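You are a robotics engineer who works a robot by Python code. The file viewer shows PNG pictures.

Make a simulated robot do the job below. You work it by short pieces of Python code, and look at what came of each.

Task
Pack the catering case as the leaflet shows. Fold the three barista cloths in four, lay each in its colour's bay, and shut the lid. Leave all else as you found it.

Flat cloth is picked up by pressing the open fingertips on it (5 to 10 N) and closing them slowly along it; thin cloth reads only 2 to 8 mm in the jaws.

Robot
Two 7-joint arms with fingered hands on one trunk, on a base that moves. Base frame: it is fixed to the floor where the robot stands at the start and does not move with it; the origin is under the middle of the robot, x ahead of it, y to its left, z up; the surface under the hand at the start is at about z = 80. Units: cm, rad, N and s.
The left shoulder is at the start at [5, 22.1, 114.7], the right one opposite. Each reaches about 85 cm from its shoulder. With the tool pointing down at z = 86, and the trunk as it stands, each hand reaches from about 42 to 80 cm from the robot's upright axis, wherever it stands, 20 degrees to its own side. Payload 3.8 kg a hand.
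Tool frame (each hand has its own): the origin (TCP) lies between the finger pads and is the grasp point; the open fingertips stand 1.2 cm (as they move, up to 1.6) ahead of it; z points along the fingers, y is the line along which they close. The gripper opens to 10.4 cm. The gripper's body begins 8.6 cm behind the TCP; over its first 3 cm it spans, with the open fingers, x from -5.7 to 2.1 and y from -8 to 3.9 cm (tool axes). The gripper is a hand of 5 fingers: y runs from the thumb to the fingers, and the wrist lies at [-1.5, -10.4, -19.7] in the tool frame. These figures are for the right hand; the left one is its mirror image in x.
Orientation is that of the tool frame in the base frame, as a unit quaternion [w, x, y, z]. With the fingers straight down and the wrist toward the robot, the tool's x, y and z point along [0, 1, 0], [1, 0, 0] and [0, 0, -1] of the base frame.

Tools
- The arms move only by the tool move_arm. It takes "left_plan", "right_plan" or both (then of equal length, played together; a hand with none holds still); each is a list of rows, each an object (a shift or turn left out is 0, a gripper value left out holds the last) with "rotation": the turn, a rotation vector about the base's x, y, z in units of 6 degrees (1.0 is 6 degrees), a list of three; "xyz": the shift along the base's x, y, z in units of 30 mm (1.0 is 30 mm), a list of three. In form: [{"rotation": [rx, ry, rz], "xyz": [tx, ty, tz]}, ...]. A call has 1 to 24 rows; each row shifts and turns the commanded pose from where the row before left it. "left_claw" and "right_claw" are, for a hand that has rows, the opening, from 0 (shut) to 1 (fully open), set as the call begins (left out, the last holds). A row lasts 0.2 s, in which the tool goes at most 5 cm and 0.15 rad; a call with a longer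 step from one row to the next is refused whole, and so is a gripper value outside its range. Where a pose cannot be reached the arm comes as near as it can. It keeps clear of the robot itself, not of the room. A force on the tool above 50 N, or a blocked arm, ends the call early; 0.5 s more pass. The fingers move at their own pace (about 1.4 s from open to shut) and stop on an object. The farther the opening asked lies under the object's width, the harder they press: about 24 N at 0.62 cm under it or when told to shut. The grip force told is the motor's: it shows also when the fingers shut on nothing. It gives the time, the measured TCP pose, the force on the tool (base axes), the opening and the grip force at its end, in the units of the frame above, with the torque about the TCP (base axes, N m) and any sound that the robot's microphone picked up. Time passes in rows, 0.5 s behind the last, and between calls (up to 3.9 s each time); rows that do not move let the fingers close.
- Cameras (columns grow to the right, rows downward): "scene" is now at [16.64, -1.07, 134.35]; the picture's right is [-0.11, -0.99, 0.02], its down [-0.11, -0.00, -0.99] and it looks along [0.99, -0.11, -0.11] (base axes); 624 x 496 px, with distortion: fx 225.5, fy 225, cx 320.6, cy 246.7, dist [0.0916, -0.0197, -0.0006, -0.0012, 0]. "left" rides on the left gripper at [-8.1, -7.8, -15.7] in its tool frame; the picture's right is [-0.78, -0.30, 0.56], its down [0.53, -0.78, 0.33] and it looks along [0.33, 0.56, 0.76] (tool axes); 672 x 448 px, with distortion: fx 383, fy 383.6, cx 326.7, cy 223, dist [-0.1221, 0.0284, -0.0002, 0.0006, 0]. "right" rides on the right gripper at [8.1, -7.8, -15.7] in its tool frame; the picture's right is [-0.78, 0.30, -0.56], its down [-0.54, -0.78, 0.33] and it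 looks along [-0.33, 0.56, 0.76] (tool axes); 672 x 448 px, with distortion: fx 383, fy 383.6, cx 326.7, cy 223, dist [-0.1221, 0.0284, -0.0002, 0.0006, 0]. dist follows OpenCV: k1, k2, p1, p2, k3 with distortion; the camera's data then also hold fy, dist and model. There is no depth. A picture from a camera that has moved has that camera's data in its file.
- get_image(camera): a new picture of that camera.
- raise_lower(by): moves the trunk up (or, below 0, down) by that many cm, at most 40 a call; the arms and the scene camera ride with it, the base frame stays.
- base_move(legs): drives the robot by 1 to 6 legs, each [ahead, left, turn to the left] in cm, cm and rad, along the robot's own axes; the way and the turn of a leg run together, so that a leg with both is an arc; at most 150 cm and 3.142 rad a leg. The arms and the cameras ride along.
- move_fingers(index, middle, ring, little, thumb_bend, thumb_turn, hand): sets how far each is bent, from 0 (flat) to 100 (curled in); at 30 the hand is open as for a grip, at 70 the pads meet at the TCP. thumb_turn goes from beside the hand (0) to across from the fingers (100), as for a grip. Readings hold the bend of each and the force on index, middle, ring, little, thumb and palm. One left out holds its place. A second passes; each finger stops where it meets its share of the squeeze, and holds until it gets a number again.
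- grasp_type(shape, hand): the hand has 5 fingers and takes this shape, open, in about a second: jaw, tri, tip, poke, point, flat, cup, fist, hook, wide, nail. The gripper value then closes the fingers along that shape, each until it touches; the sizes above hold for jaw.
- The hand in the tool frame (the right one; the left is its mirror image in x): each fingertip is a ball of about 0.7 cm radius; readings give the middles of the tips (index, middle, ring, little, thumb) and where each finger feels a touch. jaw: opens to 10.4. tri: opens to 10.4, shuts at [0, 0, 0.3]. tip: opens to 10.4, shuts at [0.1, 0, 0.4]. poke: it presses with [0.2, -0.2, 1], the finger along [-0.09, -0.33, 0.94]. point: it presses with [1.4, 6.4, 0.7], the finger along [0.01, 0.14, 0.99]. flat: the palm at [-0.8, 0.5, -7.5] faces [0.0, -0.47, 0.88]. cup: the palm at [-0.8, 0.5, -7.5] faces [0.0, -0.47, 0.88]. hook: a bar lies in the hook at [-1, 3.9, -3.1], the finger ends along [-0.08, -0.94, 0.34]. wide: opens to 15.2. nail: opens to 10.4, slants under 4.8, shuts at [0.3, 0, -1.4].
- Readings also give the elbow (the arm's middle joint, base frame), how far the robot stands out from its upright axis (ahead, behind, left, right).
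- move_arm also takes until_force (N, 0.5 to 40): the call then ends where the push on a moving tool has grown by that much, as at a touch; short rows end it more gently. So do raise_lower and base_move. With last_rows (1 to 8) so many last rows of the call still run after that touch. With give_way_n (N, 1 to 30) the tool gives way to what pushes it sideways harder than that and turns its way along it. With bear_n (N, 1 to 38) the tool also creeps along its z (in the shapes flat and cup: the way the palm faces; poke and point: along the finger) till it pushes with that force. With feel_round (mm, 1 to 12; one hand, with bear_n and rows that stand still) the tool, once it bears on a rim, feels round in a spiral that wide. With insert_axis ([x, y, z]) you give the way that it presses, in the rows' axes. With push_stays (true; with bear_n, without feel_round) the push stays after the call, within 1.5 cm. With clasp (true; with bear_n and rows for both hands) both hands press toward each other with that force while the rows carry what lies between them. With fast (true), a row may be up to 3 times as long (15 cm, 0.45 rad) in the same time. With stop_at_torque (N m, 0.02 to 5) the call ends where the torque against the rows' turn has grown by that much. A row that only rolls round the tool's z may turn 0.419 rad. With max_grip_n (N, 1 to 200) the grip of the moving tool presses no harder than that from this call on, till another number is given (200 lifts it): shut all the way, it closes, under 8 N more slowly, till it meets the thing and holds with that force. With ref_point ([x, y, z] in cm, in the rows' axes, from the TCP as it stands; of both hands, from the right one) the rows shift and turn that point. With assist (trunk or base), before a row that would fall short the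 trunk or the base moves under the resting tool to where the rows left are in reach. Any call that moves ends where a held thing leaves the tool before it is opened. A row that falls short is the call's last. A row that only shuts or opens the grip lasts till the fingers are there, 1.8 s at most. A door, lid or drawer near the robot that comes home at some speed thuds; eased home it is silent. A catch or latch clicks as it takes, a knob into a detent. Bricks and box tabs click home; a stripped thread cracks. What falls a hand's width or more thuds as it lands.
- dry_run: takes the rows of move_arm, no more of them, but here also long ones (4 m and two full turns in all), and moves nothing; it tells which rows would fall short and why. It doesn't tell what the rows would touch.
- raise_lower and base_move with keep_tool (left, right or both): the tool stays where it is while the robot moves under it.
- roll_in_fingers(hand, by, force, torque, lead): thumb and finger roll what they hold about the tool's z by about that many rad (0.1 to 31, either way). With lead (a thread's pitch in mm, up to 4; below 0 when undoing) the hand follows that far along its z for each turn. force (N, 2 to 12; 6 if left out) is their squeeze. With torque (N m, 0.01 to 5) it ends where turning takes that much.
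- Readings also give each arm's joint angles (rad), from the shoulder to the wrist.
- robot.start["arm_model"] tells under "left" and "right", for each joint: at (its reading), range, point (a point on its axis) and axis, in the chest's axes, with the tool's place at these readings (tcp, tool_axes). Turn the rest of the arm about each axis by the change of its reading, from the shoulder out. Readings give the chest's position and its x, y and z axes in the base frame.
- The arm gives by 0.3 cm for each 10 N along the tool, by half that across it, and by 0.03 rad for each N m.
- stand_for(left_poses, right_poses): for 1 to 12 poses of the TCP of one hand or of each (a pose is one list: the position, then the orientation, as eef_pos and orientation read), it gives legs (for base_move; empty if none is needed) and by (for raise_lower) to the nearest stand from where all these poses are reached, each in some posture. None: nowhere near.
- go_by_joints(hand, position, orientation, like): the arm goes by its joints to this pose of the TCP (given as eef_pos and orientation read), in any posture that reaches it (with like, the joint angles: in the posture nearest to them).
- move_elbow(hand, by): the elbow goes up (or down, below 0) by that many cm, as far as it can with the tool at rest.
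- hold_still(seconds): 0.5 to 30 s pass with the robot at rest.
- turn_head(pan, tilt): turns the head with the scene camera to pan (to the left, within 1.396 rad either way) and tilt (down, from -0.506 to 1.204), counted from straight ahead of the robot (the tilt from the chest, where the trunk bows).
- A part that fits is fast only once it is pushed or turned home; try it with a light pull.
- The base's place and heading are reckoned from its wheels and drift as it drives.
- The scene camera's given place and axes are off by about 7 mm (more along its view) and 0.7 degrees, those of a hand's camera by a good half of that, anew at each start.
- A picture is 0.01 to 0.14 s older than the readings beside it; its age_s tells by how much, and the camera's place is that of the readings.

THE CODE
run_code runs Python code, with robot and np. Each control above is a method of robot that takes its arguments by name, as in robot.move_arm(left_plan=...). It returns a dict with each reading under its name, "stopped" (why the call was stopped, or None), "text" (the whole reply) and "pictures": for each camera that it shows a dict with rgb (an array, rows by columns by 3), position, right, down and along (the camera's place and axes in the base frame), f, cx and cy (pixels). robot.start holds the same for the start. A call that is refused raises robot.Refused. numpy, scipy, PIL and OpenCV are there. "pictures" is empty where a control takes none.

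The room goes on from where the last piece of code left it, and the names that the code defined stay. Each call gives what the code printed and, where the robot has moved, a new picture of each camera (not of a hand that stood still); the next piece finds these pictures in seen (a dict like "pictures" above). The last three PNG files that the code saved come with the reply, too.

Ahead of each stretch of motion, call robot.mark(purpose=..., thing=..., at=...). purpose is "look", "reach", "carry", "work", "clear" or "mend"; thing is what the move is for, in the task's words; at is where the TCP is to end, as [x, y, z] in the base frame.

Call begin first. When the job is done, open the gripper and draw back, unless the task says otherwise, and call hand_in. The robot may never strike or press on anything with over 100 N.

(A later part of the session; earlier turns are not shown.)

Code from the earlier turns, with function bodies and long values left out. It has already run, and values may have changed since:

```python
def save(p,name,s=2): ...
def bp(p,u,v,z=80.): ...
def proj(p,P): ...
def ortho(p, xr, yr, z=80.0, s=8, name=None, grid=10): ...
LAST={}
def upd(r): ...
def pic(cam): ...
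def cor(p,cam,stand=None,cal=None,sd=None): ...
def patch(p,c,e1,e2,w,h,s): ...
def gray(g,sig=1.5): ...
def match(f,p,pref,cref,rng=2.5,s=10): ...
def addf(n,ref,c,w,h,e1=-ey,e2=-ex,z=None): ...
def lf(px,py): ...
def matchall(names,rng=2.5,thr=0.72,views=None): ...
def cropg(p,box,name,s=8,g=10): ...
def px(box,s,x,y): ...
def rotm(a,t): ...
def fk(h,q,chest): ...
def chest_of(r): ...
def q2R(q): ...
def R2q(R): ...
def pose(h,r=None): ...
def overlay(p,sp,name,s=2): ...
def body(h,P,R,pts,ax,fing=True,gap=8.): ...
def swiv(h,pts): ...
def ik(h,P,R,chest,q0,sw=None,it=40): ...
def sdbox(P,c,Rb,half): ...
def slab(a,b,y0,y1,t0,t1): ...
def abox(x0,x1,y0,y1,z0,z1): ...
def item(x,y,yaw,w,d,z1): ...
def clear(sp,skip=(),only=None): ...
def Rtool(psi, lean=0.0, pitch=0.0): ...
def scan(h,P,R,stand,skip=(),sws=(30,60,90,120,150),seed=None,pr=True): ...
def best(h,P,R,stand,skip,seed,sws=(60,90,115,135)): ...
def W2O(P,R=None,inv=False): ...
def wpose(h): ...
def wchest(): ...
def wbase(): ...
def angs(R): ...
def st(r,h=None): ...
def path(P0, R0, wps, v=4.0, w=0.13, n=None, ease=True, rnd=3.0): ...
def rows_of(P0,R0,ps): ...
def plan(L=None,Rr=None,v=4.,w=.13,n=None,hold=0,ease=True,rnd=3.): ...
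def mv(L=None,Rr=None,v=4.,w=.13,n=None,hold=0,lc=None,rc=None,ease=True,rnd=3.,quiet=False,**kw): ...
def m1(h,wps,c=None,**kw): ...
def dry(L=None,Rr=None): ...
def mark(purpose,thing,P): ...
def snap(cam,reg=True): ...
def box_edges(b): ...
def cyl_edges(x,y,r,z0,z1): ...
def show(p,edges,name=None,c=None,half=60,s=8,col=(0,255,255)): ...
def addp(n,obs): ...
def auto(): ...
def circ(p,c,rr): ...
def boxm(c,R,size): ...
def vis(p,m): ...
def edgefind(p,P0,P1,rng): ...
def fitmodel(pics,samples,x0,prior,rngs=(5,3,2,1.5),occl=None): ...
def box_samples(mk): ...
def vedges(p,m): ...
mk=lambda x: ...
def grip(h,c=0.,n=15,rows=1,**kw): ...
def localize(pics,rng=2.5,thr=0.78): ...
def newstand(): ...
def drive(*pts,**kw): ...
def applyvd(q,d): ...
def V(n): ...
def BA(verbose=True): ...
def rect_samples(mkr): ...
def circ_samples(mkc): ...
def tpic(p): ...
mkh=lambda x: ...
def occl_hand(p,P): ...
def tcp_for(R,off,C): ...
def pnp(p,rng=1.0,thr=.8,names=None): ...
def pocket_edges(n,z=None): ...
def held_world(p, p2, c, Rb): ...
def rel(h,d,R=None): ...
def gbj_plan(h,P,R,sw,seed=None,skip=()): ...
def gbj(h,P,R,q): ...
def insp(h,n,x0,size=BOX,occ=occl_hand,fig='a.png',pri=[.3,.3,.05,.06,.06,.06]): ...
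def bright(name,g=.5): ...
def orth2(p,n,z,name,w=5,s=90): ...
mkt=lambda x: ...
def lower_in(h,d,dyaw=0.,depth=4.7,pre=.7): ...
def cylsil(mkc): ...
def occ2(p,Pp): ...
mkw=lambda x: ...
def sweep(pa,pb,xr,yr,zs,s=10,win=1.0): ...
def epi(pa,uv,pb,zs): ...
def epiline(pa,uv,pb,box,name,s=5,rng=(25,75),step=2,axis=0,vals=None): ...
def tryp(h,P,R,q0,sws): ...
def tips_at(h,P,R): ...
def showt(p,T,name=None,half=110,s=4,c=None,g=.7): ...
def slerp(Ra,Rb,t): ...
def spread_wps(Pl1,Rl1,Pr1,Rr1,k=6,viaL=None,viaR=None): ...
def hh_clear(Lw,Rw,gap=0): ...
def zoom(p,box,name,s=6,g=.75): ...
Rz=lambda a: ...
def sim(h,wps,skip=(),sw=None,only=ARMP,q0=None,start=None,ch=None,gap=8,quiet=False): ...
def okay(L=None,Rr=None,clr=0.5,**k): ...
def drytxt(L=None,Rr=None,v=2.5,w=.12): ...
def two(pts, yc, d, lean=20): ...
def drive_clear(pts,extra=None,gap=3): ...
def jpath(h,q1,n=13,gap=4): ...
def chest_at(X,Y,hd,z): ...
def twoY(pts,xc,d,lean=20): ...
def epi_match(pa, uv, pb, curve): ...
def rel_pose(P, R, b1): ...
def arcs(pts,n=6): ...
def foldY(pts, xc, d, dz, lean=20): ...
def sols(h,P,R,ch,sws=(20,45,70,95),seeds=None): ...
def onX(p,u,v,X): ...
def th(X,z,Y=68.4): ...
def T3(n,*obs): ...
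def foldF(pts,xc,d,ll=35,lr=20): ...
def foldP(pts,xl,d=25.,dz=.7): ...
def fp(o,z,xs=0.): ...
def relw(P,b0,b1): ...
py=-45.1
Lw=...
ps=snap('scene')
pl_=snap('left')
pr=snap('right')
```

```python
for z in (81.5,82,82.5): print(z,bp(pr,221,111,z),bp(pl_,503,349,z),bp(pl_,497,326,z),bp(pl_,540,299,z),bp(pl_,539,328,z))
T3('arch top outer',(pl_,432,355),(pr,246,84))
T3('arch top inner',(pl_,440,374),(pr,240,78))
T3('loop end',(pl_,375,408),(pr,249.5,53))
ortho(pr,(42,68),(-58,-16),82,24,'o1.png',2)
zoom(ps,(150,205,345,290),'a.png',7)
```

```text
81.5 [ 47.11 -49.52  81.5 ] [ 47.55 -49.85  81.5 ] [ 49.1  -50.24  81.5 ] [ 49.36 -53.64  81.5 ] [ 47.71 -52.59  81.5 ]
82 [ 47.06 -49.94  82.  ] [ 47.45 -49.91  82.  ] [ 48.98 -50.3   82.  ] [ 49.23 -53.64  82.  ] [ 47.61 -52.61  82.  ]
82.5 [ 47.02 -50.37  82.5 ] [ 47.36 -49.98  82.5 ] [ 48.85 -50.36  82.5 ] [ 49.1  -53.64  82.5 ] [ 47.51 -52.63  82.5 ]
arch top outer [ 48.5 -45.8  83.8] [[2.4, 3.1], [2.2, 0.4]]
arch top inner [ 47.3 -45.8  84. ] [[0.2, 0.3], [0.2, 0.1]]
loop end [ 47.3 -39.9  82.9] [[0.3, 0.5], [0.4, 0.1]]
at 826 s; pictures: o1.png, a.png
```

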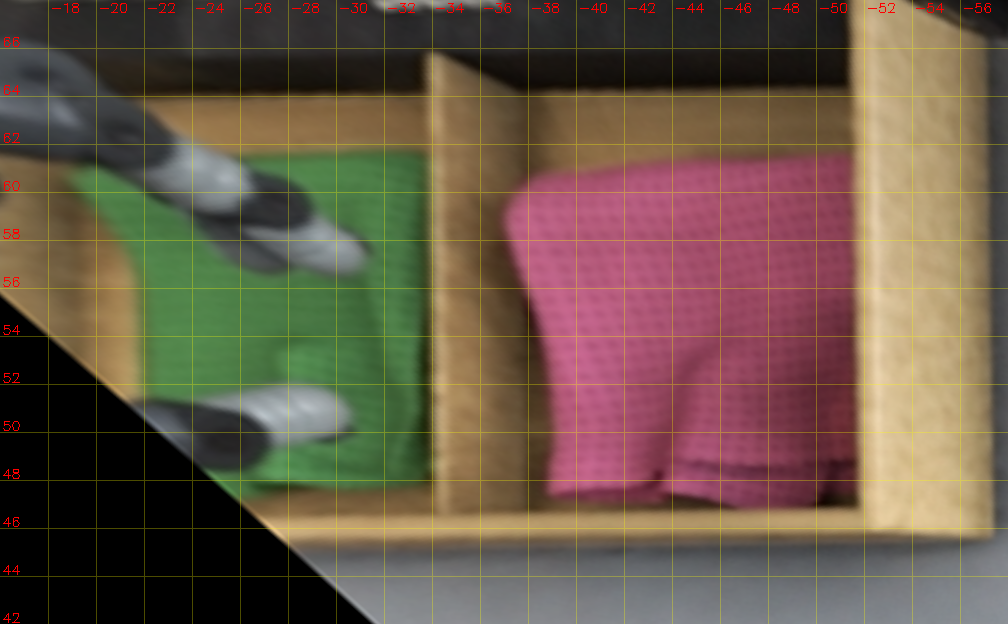

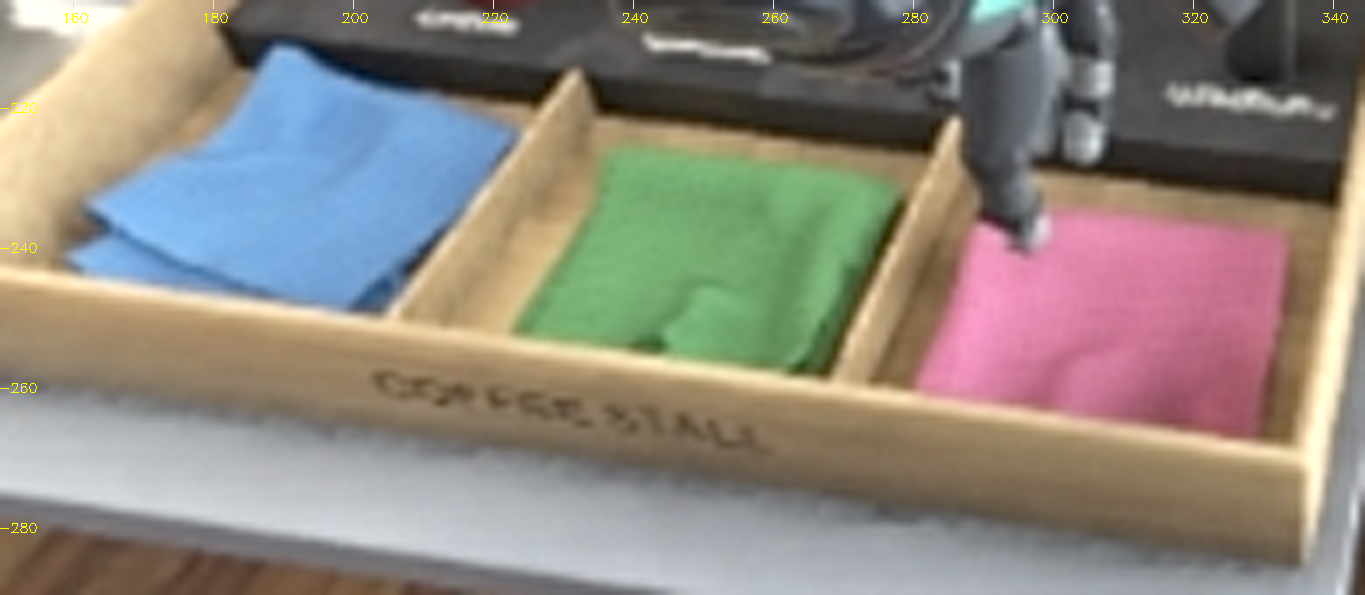

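```python
Rq=Rtool(85,10,-10)
Lw=[(np.array([47,-36,100.]),Rtool(0,0,4)),(np.array([45,-26,102.]),Rtool(0,0,4))]
Rw=[(np.array([50.5,-60,97.]),Rtool(83,5,-5)),(np.array([48.2,-48.7,87.]),Rq)]
print(drytxt(L=Lw,Rr=Rw,v=3))
sim('left',Lw);sim('right',Rw);hh_clear(Lw,Rw)
print(Rq)
```

```text
every row is in reach
sim left worst (13.1, 'hand', 'cF', array([ 50.1, -43.6,  95.4])) err 0.0 margin 0.33 min|q6| 0.97 q [ 2.28  1.63 -2.12  2.14  1.2  -1.03  0.61] sw 87
sim right worst (4.5, 'hand', 'cF', array([ 48.2, -48.7,  87. ])) err 0.0 margin 0.34 min|q6| 1.18 q [ 1.4  -0.07 -1.48  0.82  1.73 -1.18 -0.66] sw 78
hand-hand (np.float64(15.9), 'cam', 'hand', 1) dist 23.7 28.0
[[-0.98  0.06 -0.19]
 [ 0.09  0.98 -0.16]
 [ 0.17 -0.17 -0.97]]
at 826 s; pictures: scene
```

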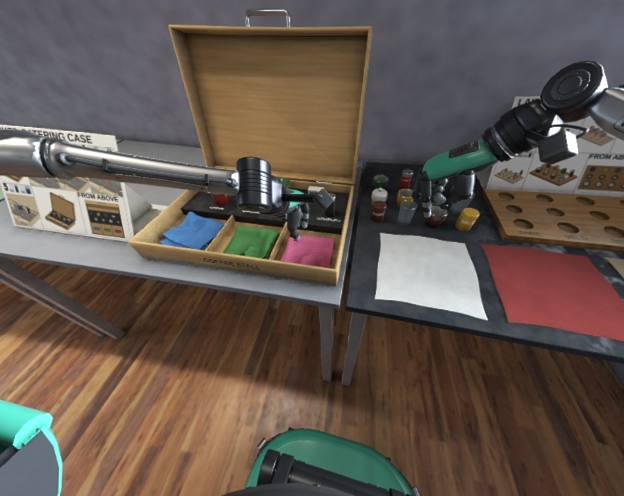

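```python
Lw=[(np.array([48,-38,99.]),Rtool(0,0,4)),(np.array([46,-29,101.]),Rtool(0,0,4))]
Rw=[(np.array([50.5,-59,96.]),Rtool(83,5,-5)),(np.array([48.4,-48.7,86.5]),Rq)]
if okay(Lw,Rw):
    mark('reach','pink cloth',[47.9,-48.7,82.4])
    mv(L=Lw,Rr=Rw,v=3,hold=1)
pr=snap('right');save(pr,'a.png')
```

```text
sim left worst (13.1, 'hand', 'cF', array([ 50.1, -43.7,  95.3])) err 0.0 margin 0.35 min|q6| 0.97 q [ 2.25  1.53 -2.14  2.15  1.14 -1.    0.74] sw 91
sim right worst (4.3, 'hand', 'cF', array([ 48.4, -48.7,  86.5])) err 0.0 margin 0.32 min|q6| 1.18 q [ 1.39 -0.08 -1.48  0.79  1.73 -1.18 -0.67] sw 78
t 828.7 stopped: None | base [ -1.64 -62.37   0.01] chest [ -1.9 -62.4 120. ]
  left [ 46.   -29.07 101.06] [0.1 0.1 4.2] F [ 0.1 -0.7  0.4] gap 2.93 grip 0.1 ff [0.0, 0.0, 0.0, 0.0, 0.1, 0.1] 
     q [ 2.16  1.54 -2.07  2.15  1.12 -1.    0.75] sw 91 clr (18.1, 'hand', 'cF')
  right [ 48.08 -48.58  86.47] [ 86.6 -10.   -9.8] F [-1.3  0.1  0.5] gap 0.0 grip 0.0 ff [0.0, 0.1, 0.1, 0.0, 0.0, 0.0] 
     q [ 1.37 -0.08 -1.46  0.8   1.7  -1.18 -0.66] sw 76 clr (4.2, 'hand', 'cF')
  > left joints allow a turn about the tool's z of: [3.491, -2.443]
  > right joints allow a turn about the tool's z of: [1.92, -0.175]
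  > stops so far: 1
at 829 s; pictures: scene, right, left, a.png
```

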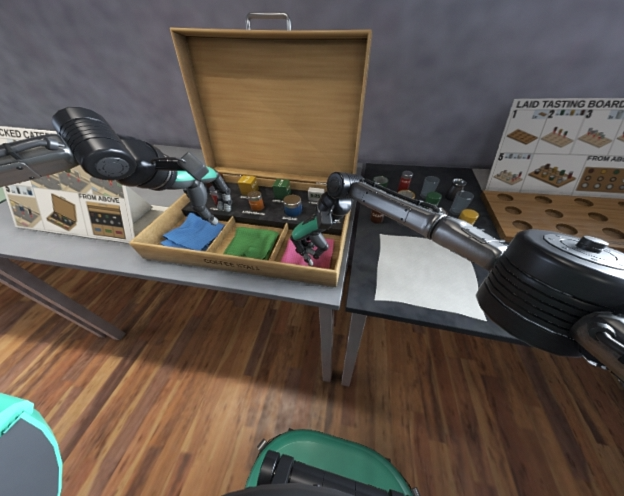

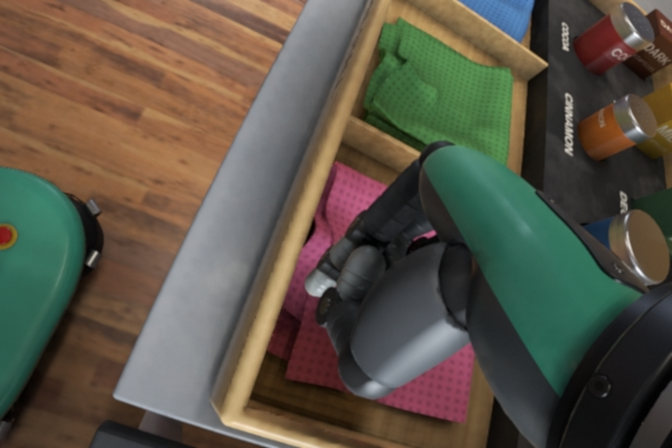

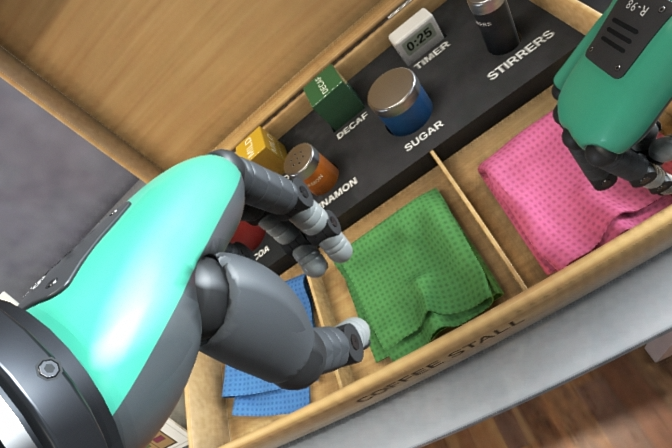

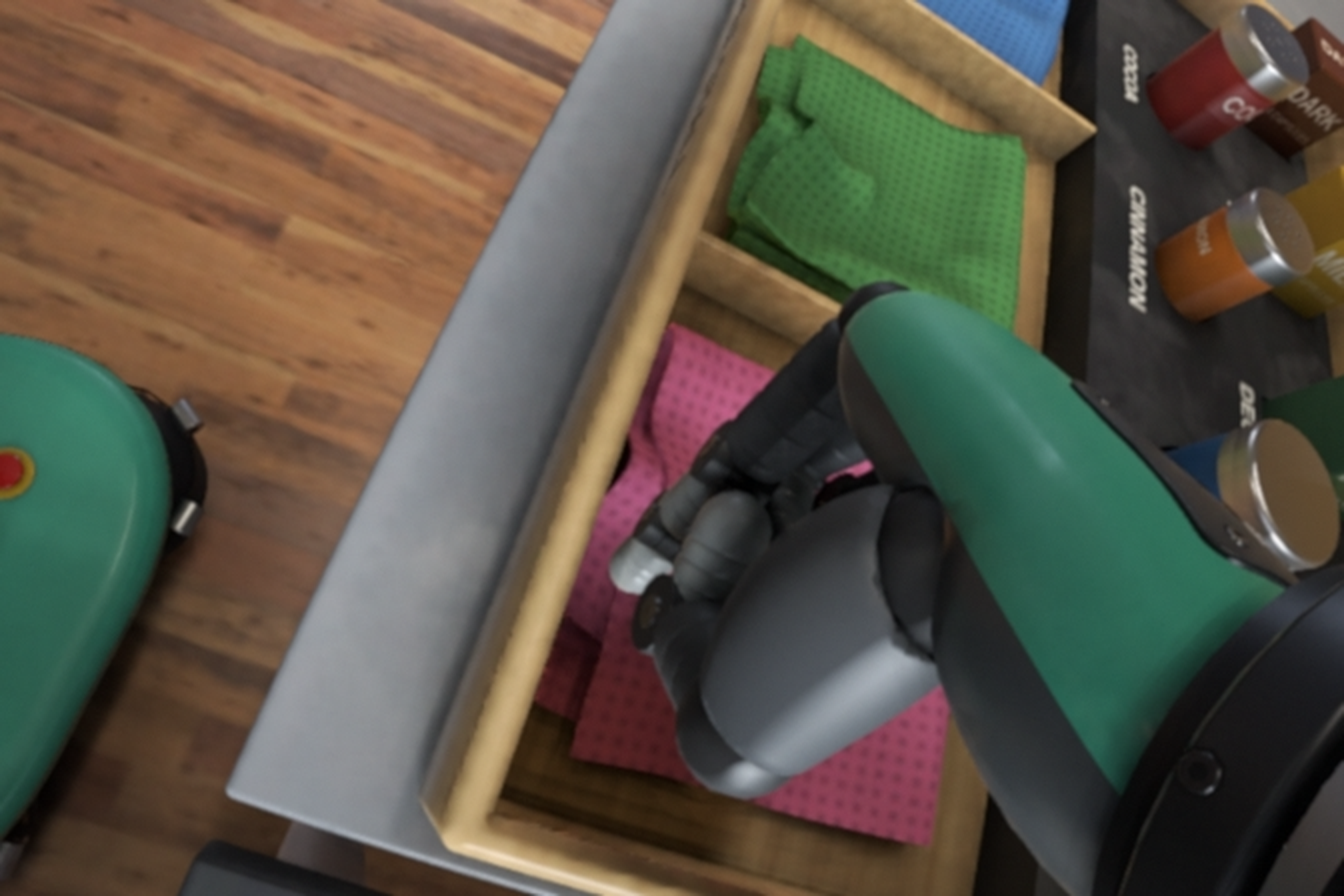

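```python
P,R=wpose('right')
tip=P+R@np.array(LAST['right_fingertips'][0]);print(tip,proj(pr,tip))
print('visual tip',bp(pr,316,285,tip[2]))
for z in (82,82.8): print(z,'inner corner',bp(pr,282,308,z),'hem',bp(pr,301,320,z),'outer edge',bp(pr,307,298,z),bp(pr,287,379,z))
print('wall inner top',bp(pr,282,307,86.1),bp(pr,300,255,86.1))
ortho(pr,(43,56),(-57,-38),82.2,50,'o1.png',1)
```

```text
[ 47.86 -48.52  86.19] [[321.15 271.82]]
visual tip [ 47.83 -49.25  86.19]
82 inner corner [ 47.5  -50.21  82.  ] hem [ 48.82 -50.45  82.  ] outer edge [ 48.73 -49.09  82.  ] [ 49.18 -53.84  82.  ]
82.8 inner corner [ 47.33 -50.35  82.8 ] hem [ 48.61 -50.58  82.8 ] outer edge [ 48.51 -49.27  82.8 ] [ 48.95 -53.85  82.8 ]
wall inner top [ 46.61 -50.88  86.1 ] [ 46.55 -48.13  86.1 ]
at 829 s; pictures: o1.png
```

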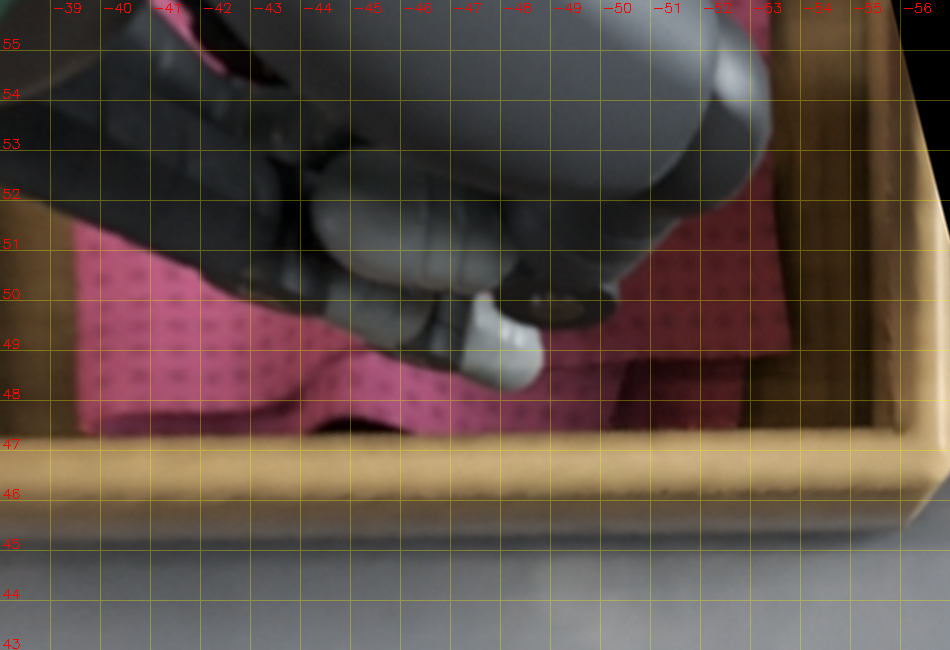

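```python
mv(Rr=[(np.array([48.0,-48.1,83.2]),Rq)],v=1.2,quiet=True,until_force=3)
print(wpose('right')[0],LAST['stopped'],LAST['right_force'])
mv(Rr=[(np.array([48.0,-48.1,81.8]),Rq)],n=10,ease=False,until_force=1.5)
print(LAST['right_touch'])
```

```text
[ 48.18 -48.13  83.19] None [-0.9, 0.6, 0.3]
t 832.5 stopped: stopped in row 8 (right hand): the force on the tool changed by as much as was asked; the commanded pose now lies on the row's line, as far along as the tool got | base [ -1.64 -62.37   0.01] chest [ -1.9 -62.3 120. ]
  right [ 48.13 -48.18  82.55] [ 86.8 -10.  -10.2] F [-0.3 -0.1  1.3] gap 0.0 grip 0.0 ff [0.1, 0.0, 0.0, 0.0, 0.0, 0.1] 
     q [ 1.31 -0.16 -1.46  0.64  1.68 -1.15 -0.76] sw 74 clr (1.7, 'hand', 'cF')
  > right joints allow a turn about the tool's z of: [1.745, 0.0]
  > stops so far: 1
  > stopped in row 8 (right hand): the force on the tool changed by as much as was asked; the commanded pose now lies on the row's line, as far along as the tool got
[None, [-0.88, 4.27, 0.4], None, None, None]
at 833 s; pictures: scene, right
```

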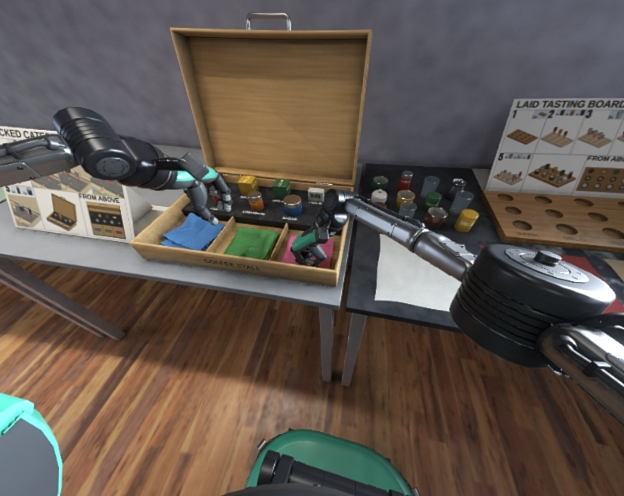

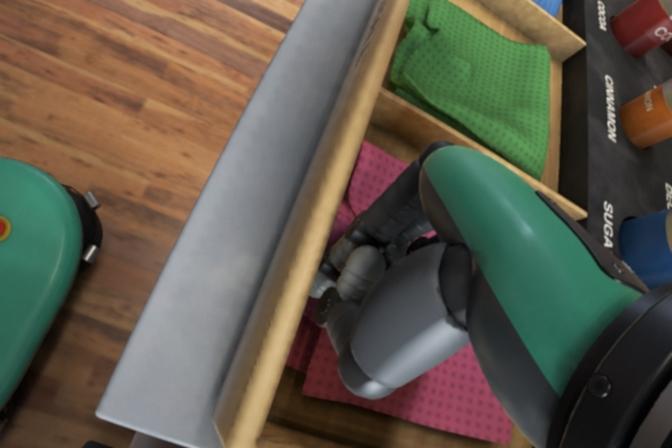

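```python
mark('work','pink cloth',[48.1,-50.5,82.3])
P,R=wpose('right')
mv(Rr=[(np.array([48.1,-48.3,82.3]),Rq),(np.array([48.15,-50.6,82.3]),Rq)],v=.45,rnd=.1,ease=False,hold=2,until_force=6)
print(LAST['text'][:600])
pr=snap('right');pl_=snap('left')
zoom(pr,(270,130,530,448),'a.png',3.5);zoom(pl_,(470,90,672,290),'b.png',5)
```

```text
t 834.6 stopped: None | base [ -1.64 -62.37   0.01] chest [ -1.9 -62.3 120. ]
  right [ 48.18 -50.4   82.39] [ 86.5 -10.1  -9.5] F [0.  1.5 3.6] gap 0.0 grip 0.0 ff [0.0, 0.0, 0.0, 0.0, 0.0, 0.0] 
     q [ 1.3  -0.05 -1.45  0.78  1.66 -1.14 -0.73] sw 74 clr (1.8, 'hand', 'cF')
  > right joints allow a turn about the tool's z of: [2.094, -0.175]
  > stops so far: 1
clock: 834.6
left_eef_pos: [51.41, -13.76, 101.06]
left_orientation: [0.022, 0.601, 0.799, 0.03]
left_force: [0.7, 0.1, 0.2]
left_mean force: [-0.38, 0.03, 0.04]
left_torque: [-0.04, -0.01, 0.0]
left_finger_gap: 2.93
left_grip_force: 0.0
left_shape: tri
left_bend: [58.0, 59.0, 95.0, 96.0, 59.0, 100.0]
left_finger forces: [0.0, 0.0, 0.1, 0.0, 0.1, 0.0]
left_fingertips: [[-0.74, 2.17, 0.44], [0.9, 2.22, 0.41], [2.44, -0.75, -5.47], [3.76, -0.81, -6.23], [0.04, -2.37, 0.32]]
left_joint angles: [2.164, 1.536, -2.066, 2.155, 1.119, -0.995, 0.752]
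left_elbow: [7.54, -7.81, 119.89]
right_eef_pos: [59
at 835 s; pictures: scene, right, a.png, b.png
```

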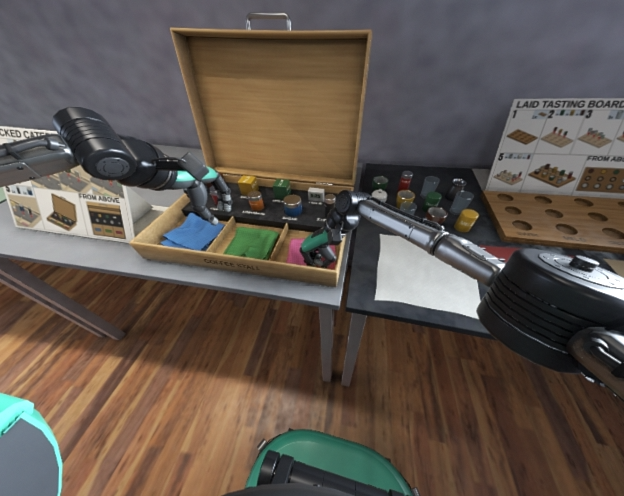

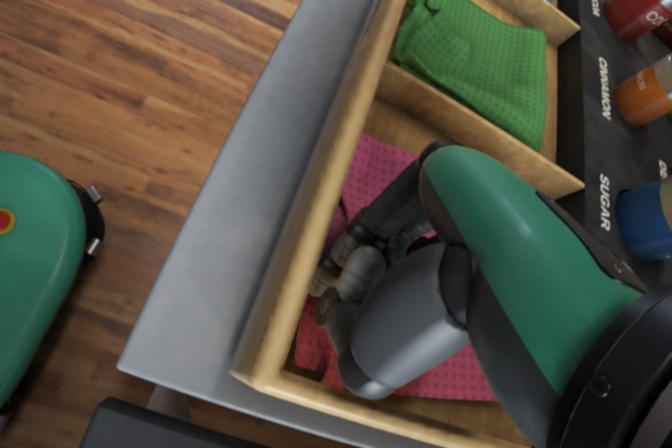

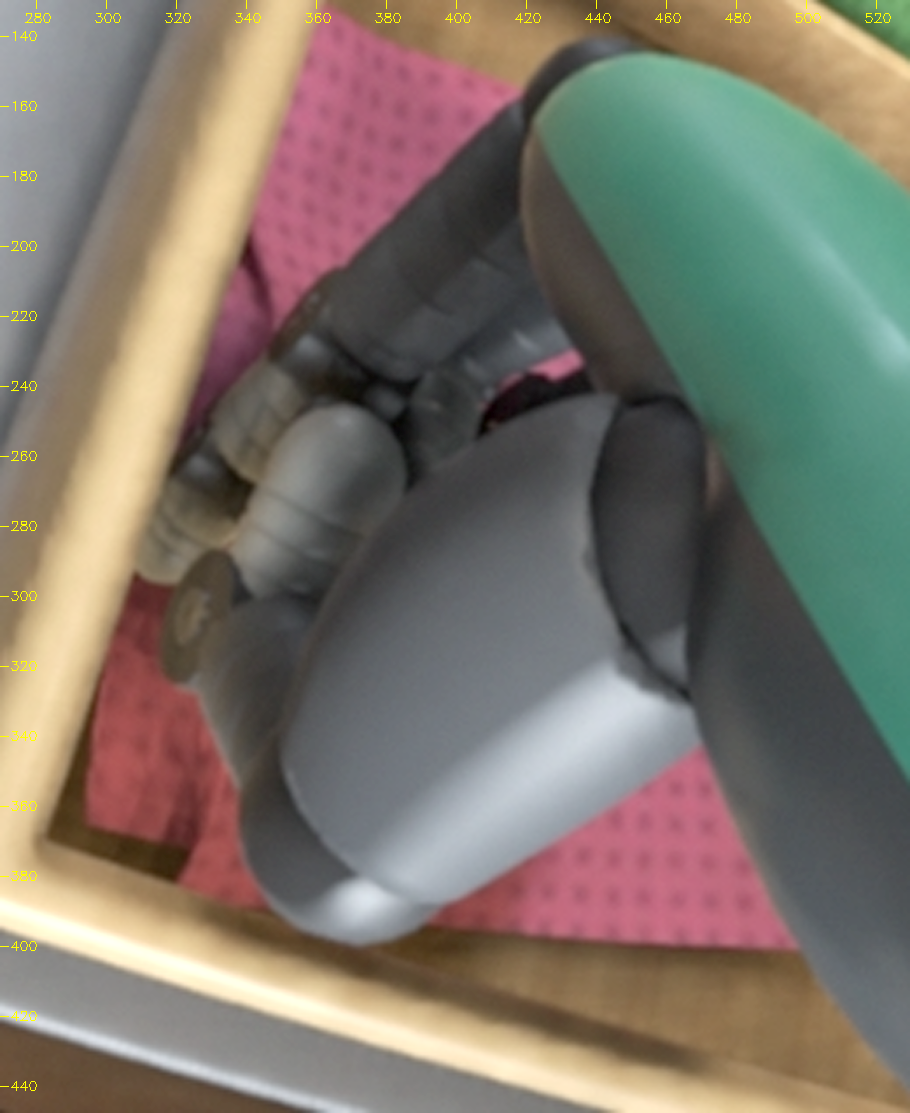

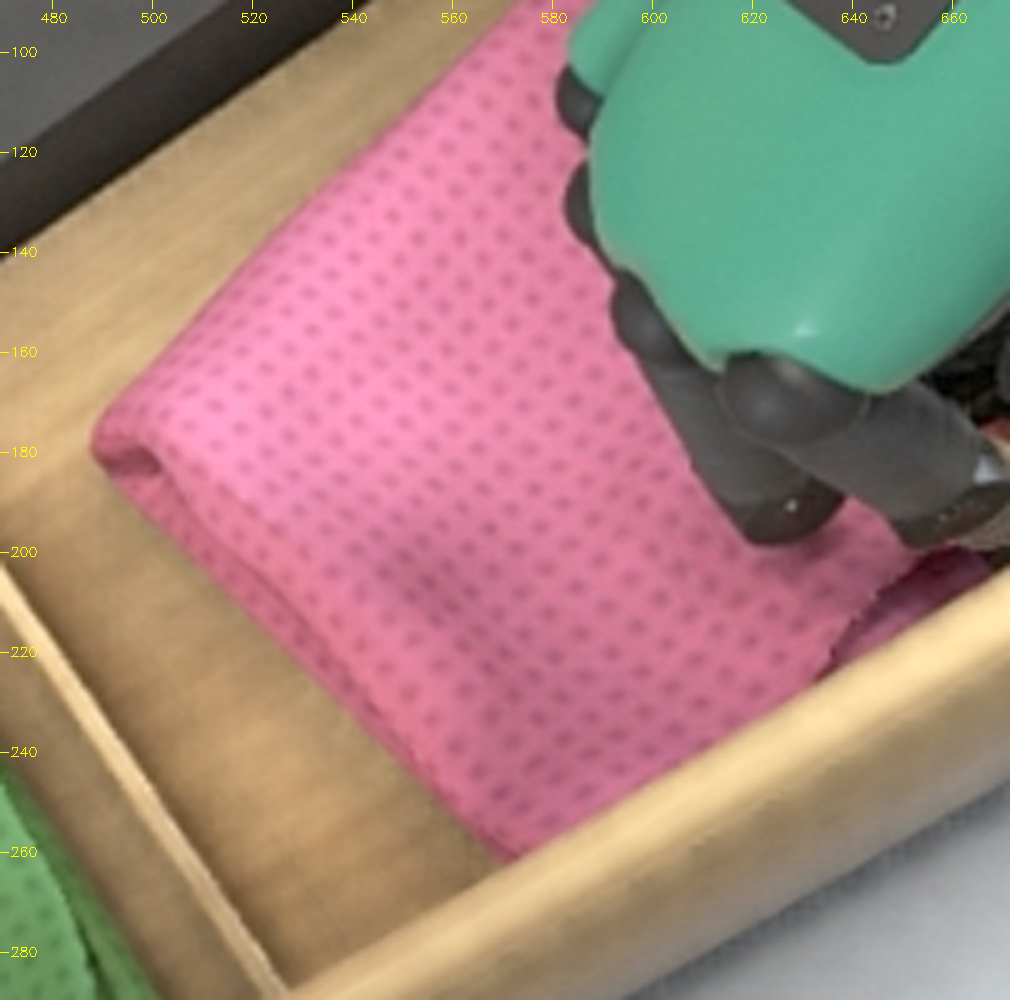

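```python
ortho(pr,(43,66),(-58,-36),82.0,40,'o1.png',2)
ortho(pl_,(43,66),(-58,-36),82.0,40,'o2.png',2)
```

```text
at 835 s; pictures: o1.png, o2.png
```

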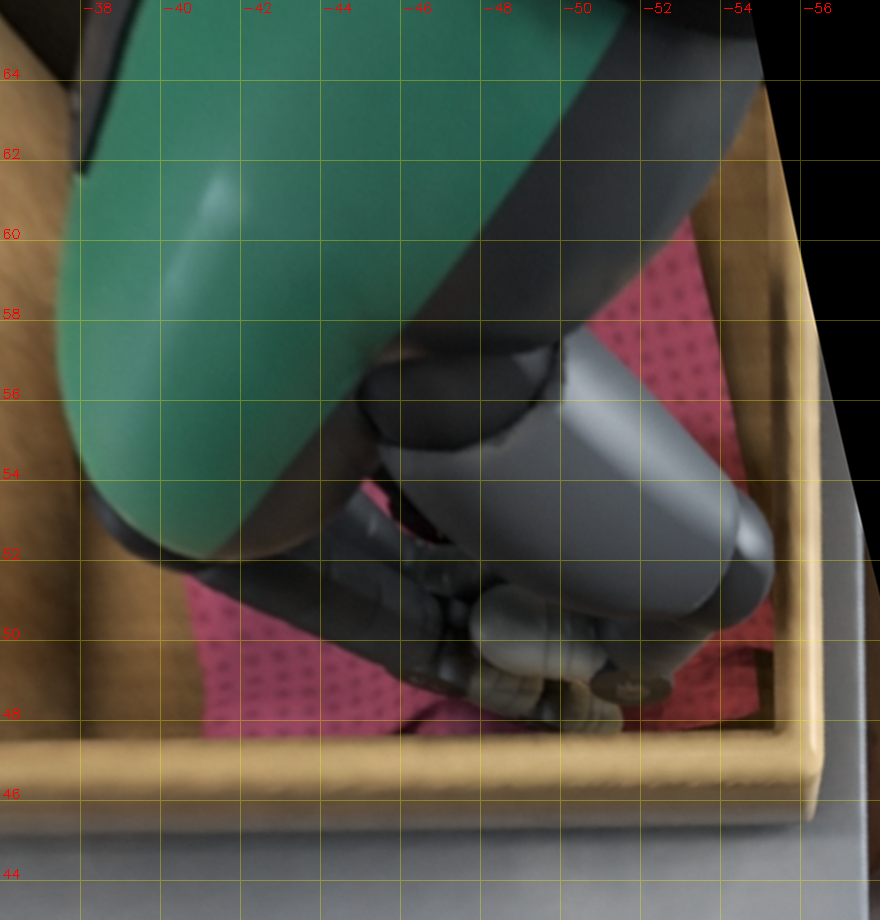

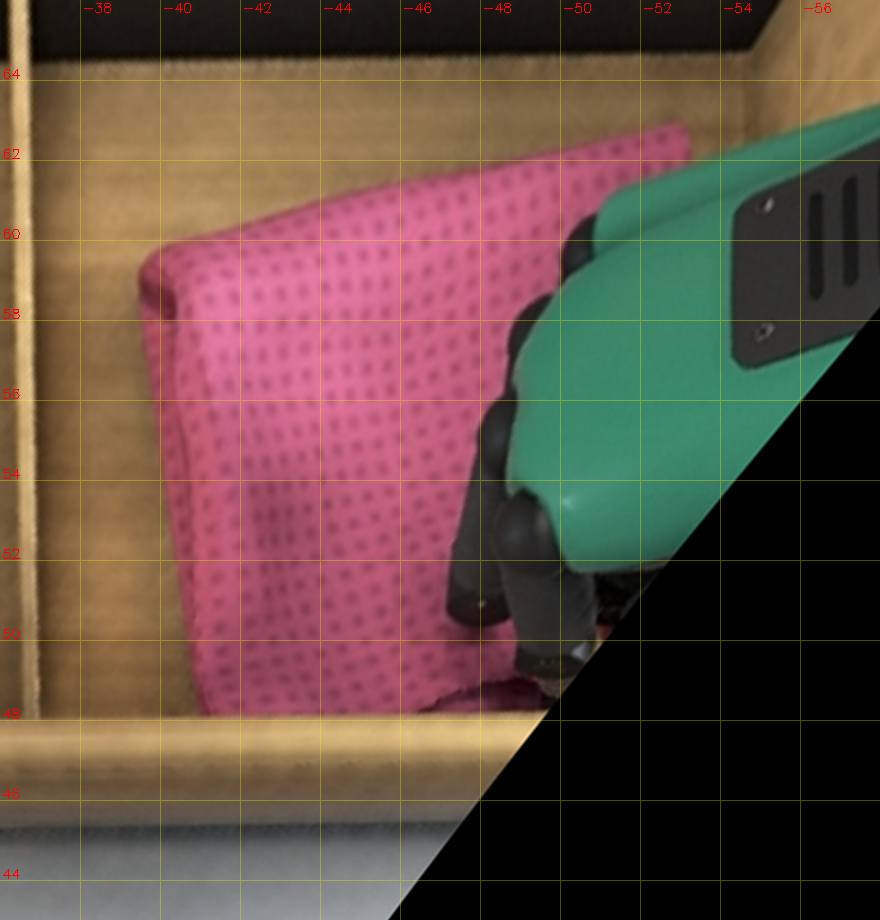

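```python
mark('mend','pink cloth',[48.15,-48.4,82.3])
mv(Rr=[(np.array([48.15,-48.4,82.3]),Rq)],v=.5,ease=False,hold=1,until_force=6,quiet=True)
Rw=[(np.array([48.3,-48.4,85.]),Rq),(np.array([49.5,-49.5,90.]),Rq)]
mv(Rr=Rw,v=1.5,hold=1)
pr=snap('right');pl_=snap('left')
ortho(pr,(43,66),(-58,-36),82.0,40,'o1.png',2)
ortho(pl_,(43,66),(-58,-36),82.0,40,'o2.png',2)
```

```text
t 838.4 stopped: None | base [ -1.64 -62.37   0.01] chest [ -1.9 -62.4 119.9]
  right [ 49.47 -49.49  89.63] [86.7 -9.7 -9.6] F [-0.2 -0.1 -1. ] gap 0.0 grip 0.0 ff [0.0, 0.0, 0.0, 0.0, 0.1, 0.0] 
     q [ 1.45 -0.06 -1.48  0.79  1.77 -1.22 -0.68] sw 79 clr (7.7, 'hand', 'cF')
  > right joints allow a turn about the tool's z of: [2.094, -0.175]
  > stops so far: 1
at 838 s; pictures: scene, right, o1.png, o2.png
```

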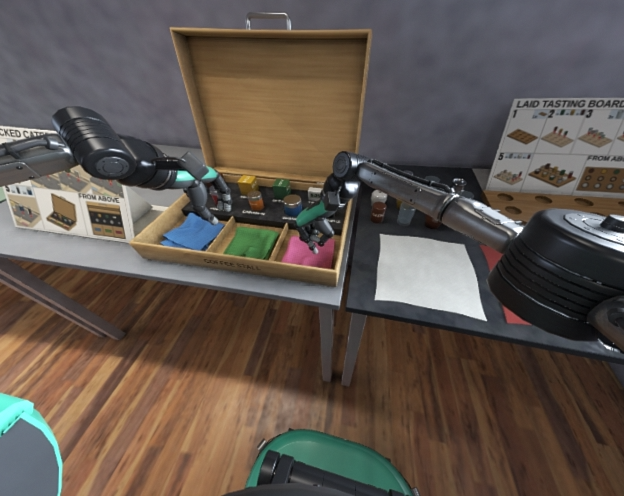

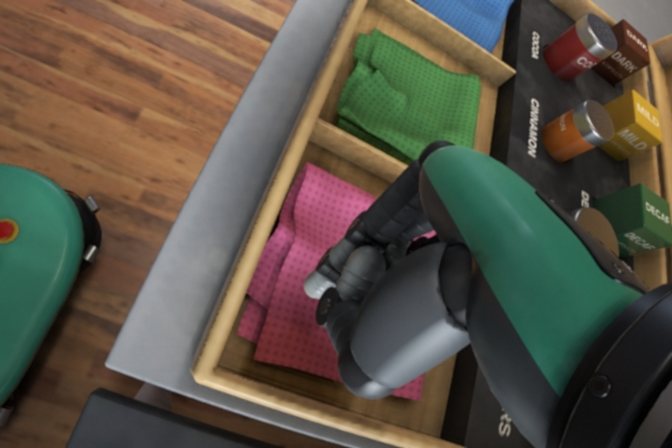

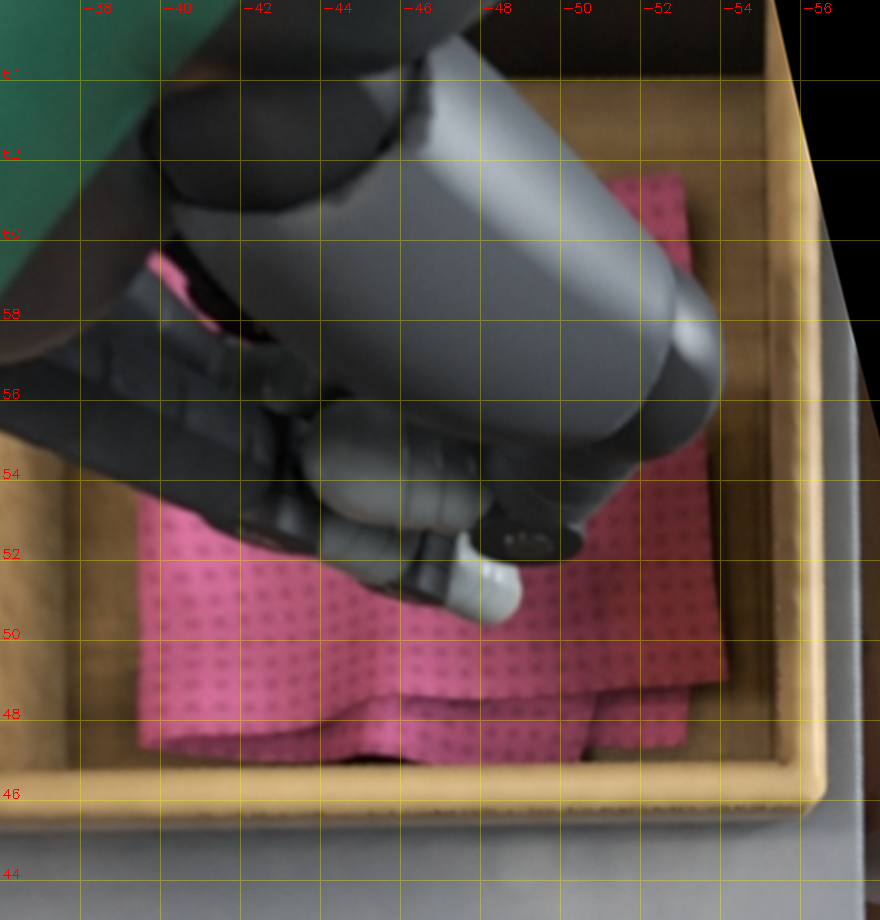

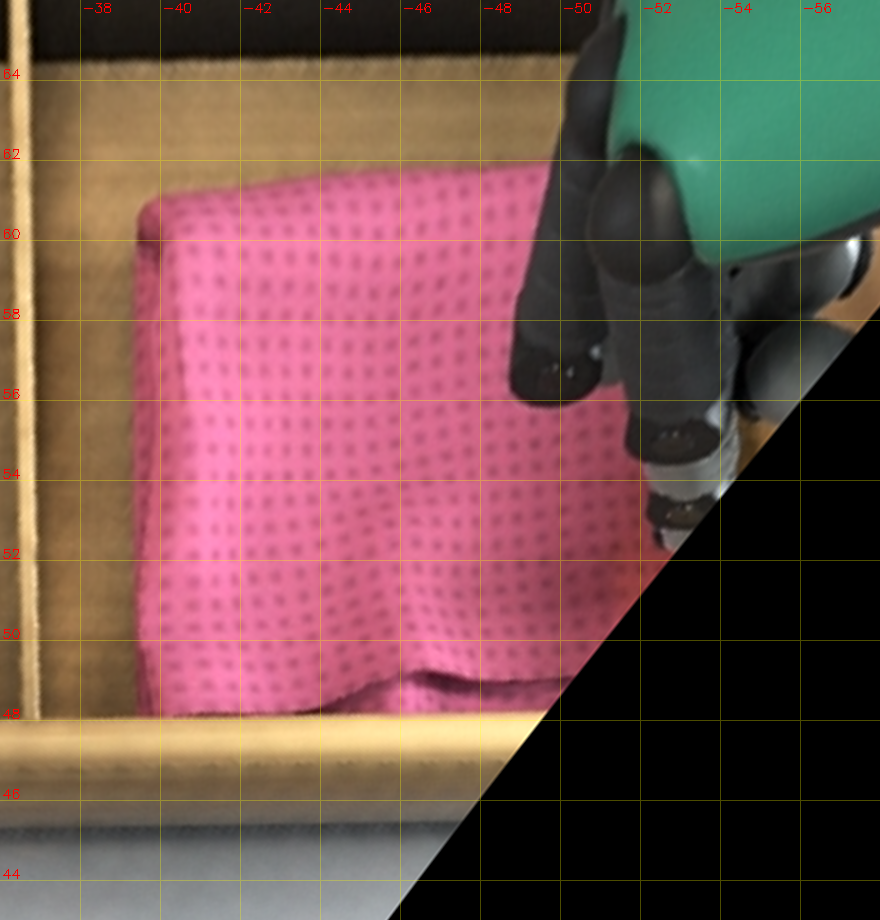

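```python
Rw=[(np.array([54,-53,95.]),Rtool(80,8,-5))]
if okay(None,Rw):
    mark('clear','pink cloth',Rw[0][0]);mv(Rr=Rw,v=2.5,quiet=True)
goal=(-1.6,-25.,0.)
c=drive_clear(arcs([goal]))
if c>3:
    mark('reach','blue cloth',[54,-15.6,95])
    drive(goal)
    upd(robot.turn_head(pan=0.0,tilt=0.72))
    ps=snap('scene');pl_=snap('left');pr=snap('right');localize([ps,pl_,pr],3.)
    print(wbase(),wpose('left')[0],wpose('right')[0])
```

```text
sim right worst (9.3, 'hand', 'cF', array([ 50.6, -50.4,  91. ])) err 0.0 margin 0.38 min|q6| 1.21 q [ 1.51  0.06 -1.41  0.84  1.8  -1.21 -0.67] sw 78
drive clearance (8.1, 'thumb', 'cR', array([ -1.6, -62.4,   0. ]))
t 843.2 stopped: None | base [ -1.65 -25.93  -0.01] chest [ -2.  -25.7 119.8]
  left [ 46.22   7.46 100.93] [-0.2  0.   4.3] F [-0.2  0.2 -0.2] gap 2.93 grip 0.1 ff [0.0, 0.0, 0.1, 0.1, 0.0, 0.0] 
     q [ 2.16  1.54 -2.06  2.15  1.12 -1.    0.75] sw 91 clr (11.9, 'hand', 'leaflet')
  right [ 54.19 -16.57  94.94] [80.6 -8.  -5.2] F [-0.2  0.7 -0.1] gap 0.0 grip 0.2 ff [0.1, 0.0, 0.1, 0.0, 0.1, 0.1] 
     q [ 1.5   0.05 -1.39  0.82  1.78 -1.22 -0.67] sw 77 clr (12.8, 'hand', 'cocoa')
  > stops so far: 1
loc [0.905, -0.908, -0.009] [('S378', 13), ('L379', 3), ('R380', 2)] med 0.15 max 2.5
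(np.float64(-1.0922755188045397), np.float64(-25.166105392054245), np.float64(-0.010426910796826417)) [ 46.74   8.13 100.95] [ 54.72 -15.87  95.03]
at 844 s; pictures: scene, right, left
```

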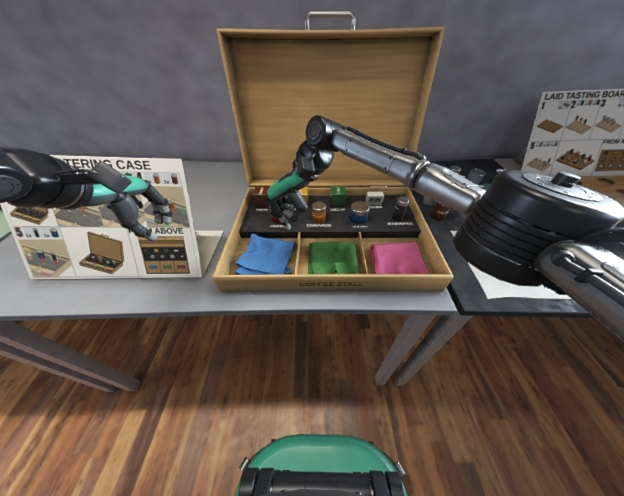

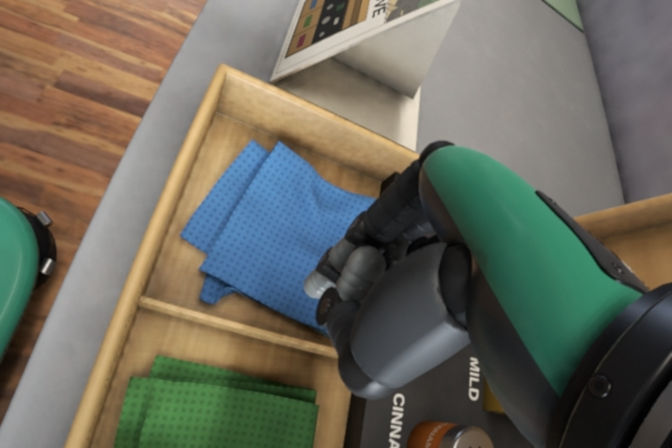

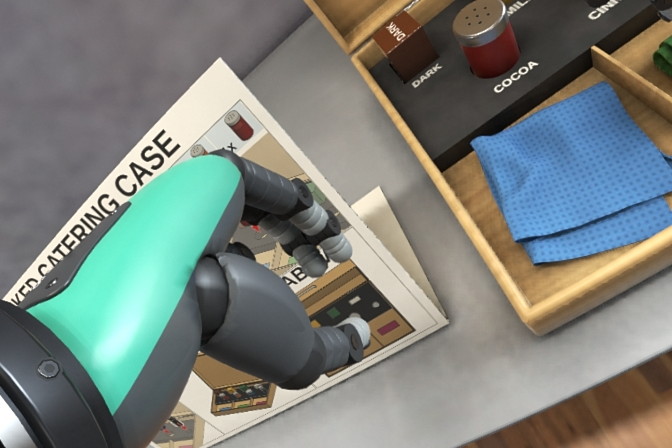

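```python
ps=snap('scene');pl_=snap('left');pr=snap('right')
ortho(pr,(43,68),(-36,4),82.0,30,'o1.png',2)
ortho(pl_,(43,68),(-21,4),82.0,36,'o2.png',2)
zoom(pr,(165,125,385,345),'a.png',5)
```

```text
at 844 s; pictures: o1.png, o2.png, a.png
```

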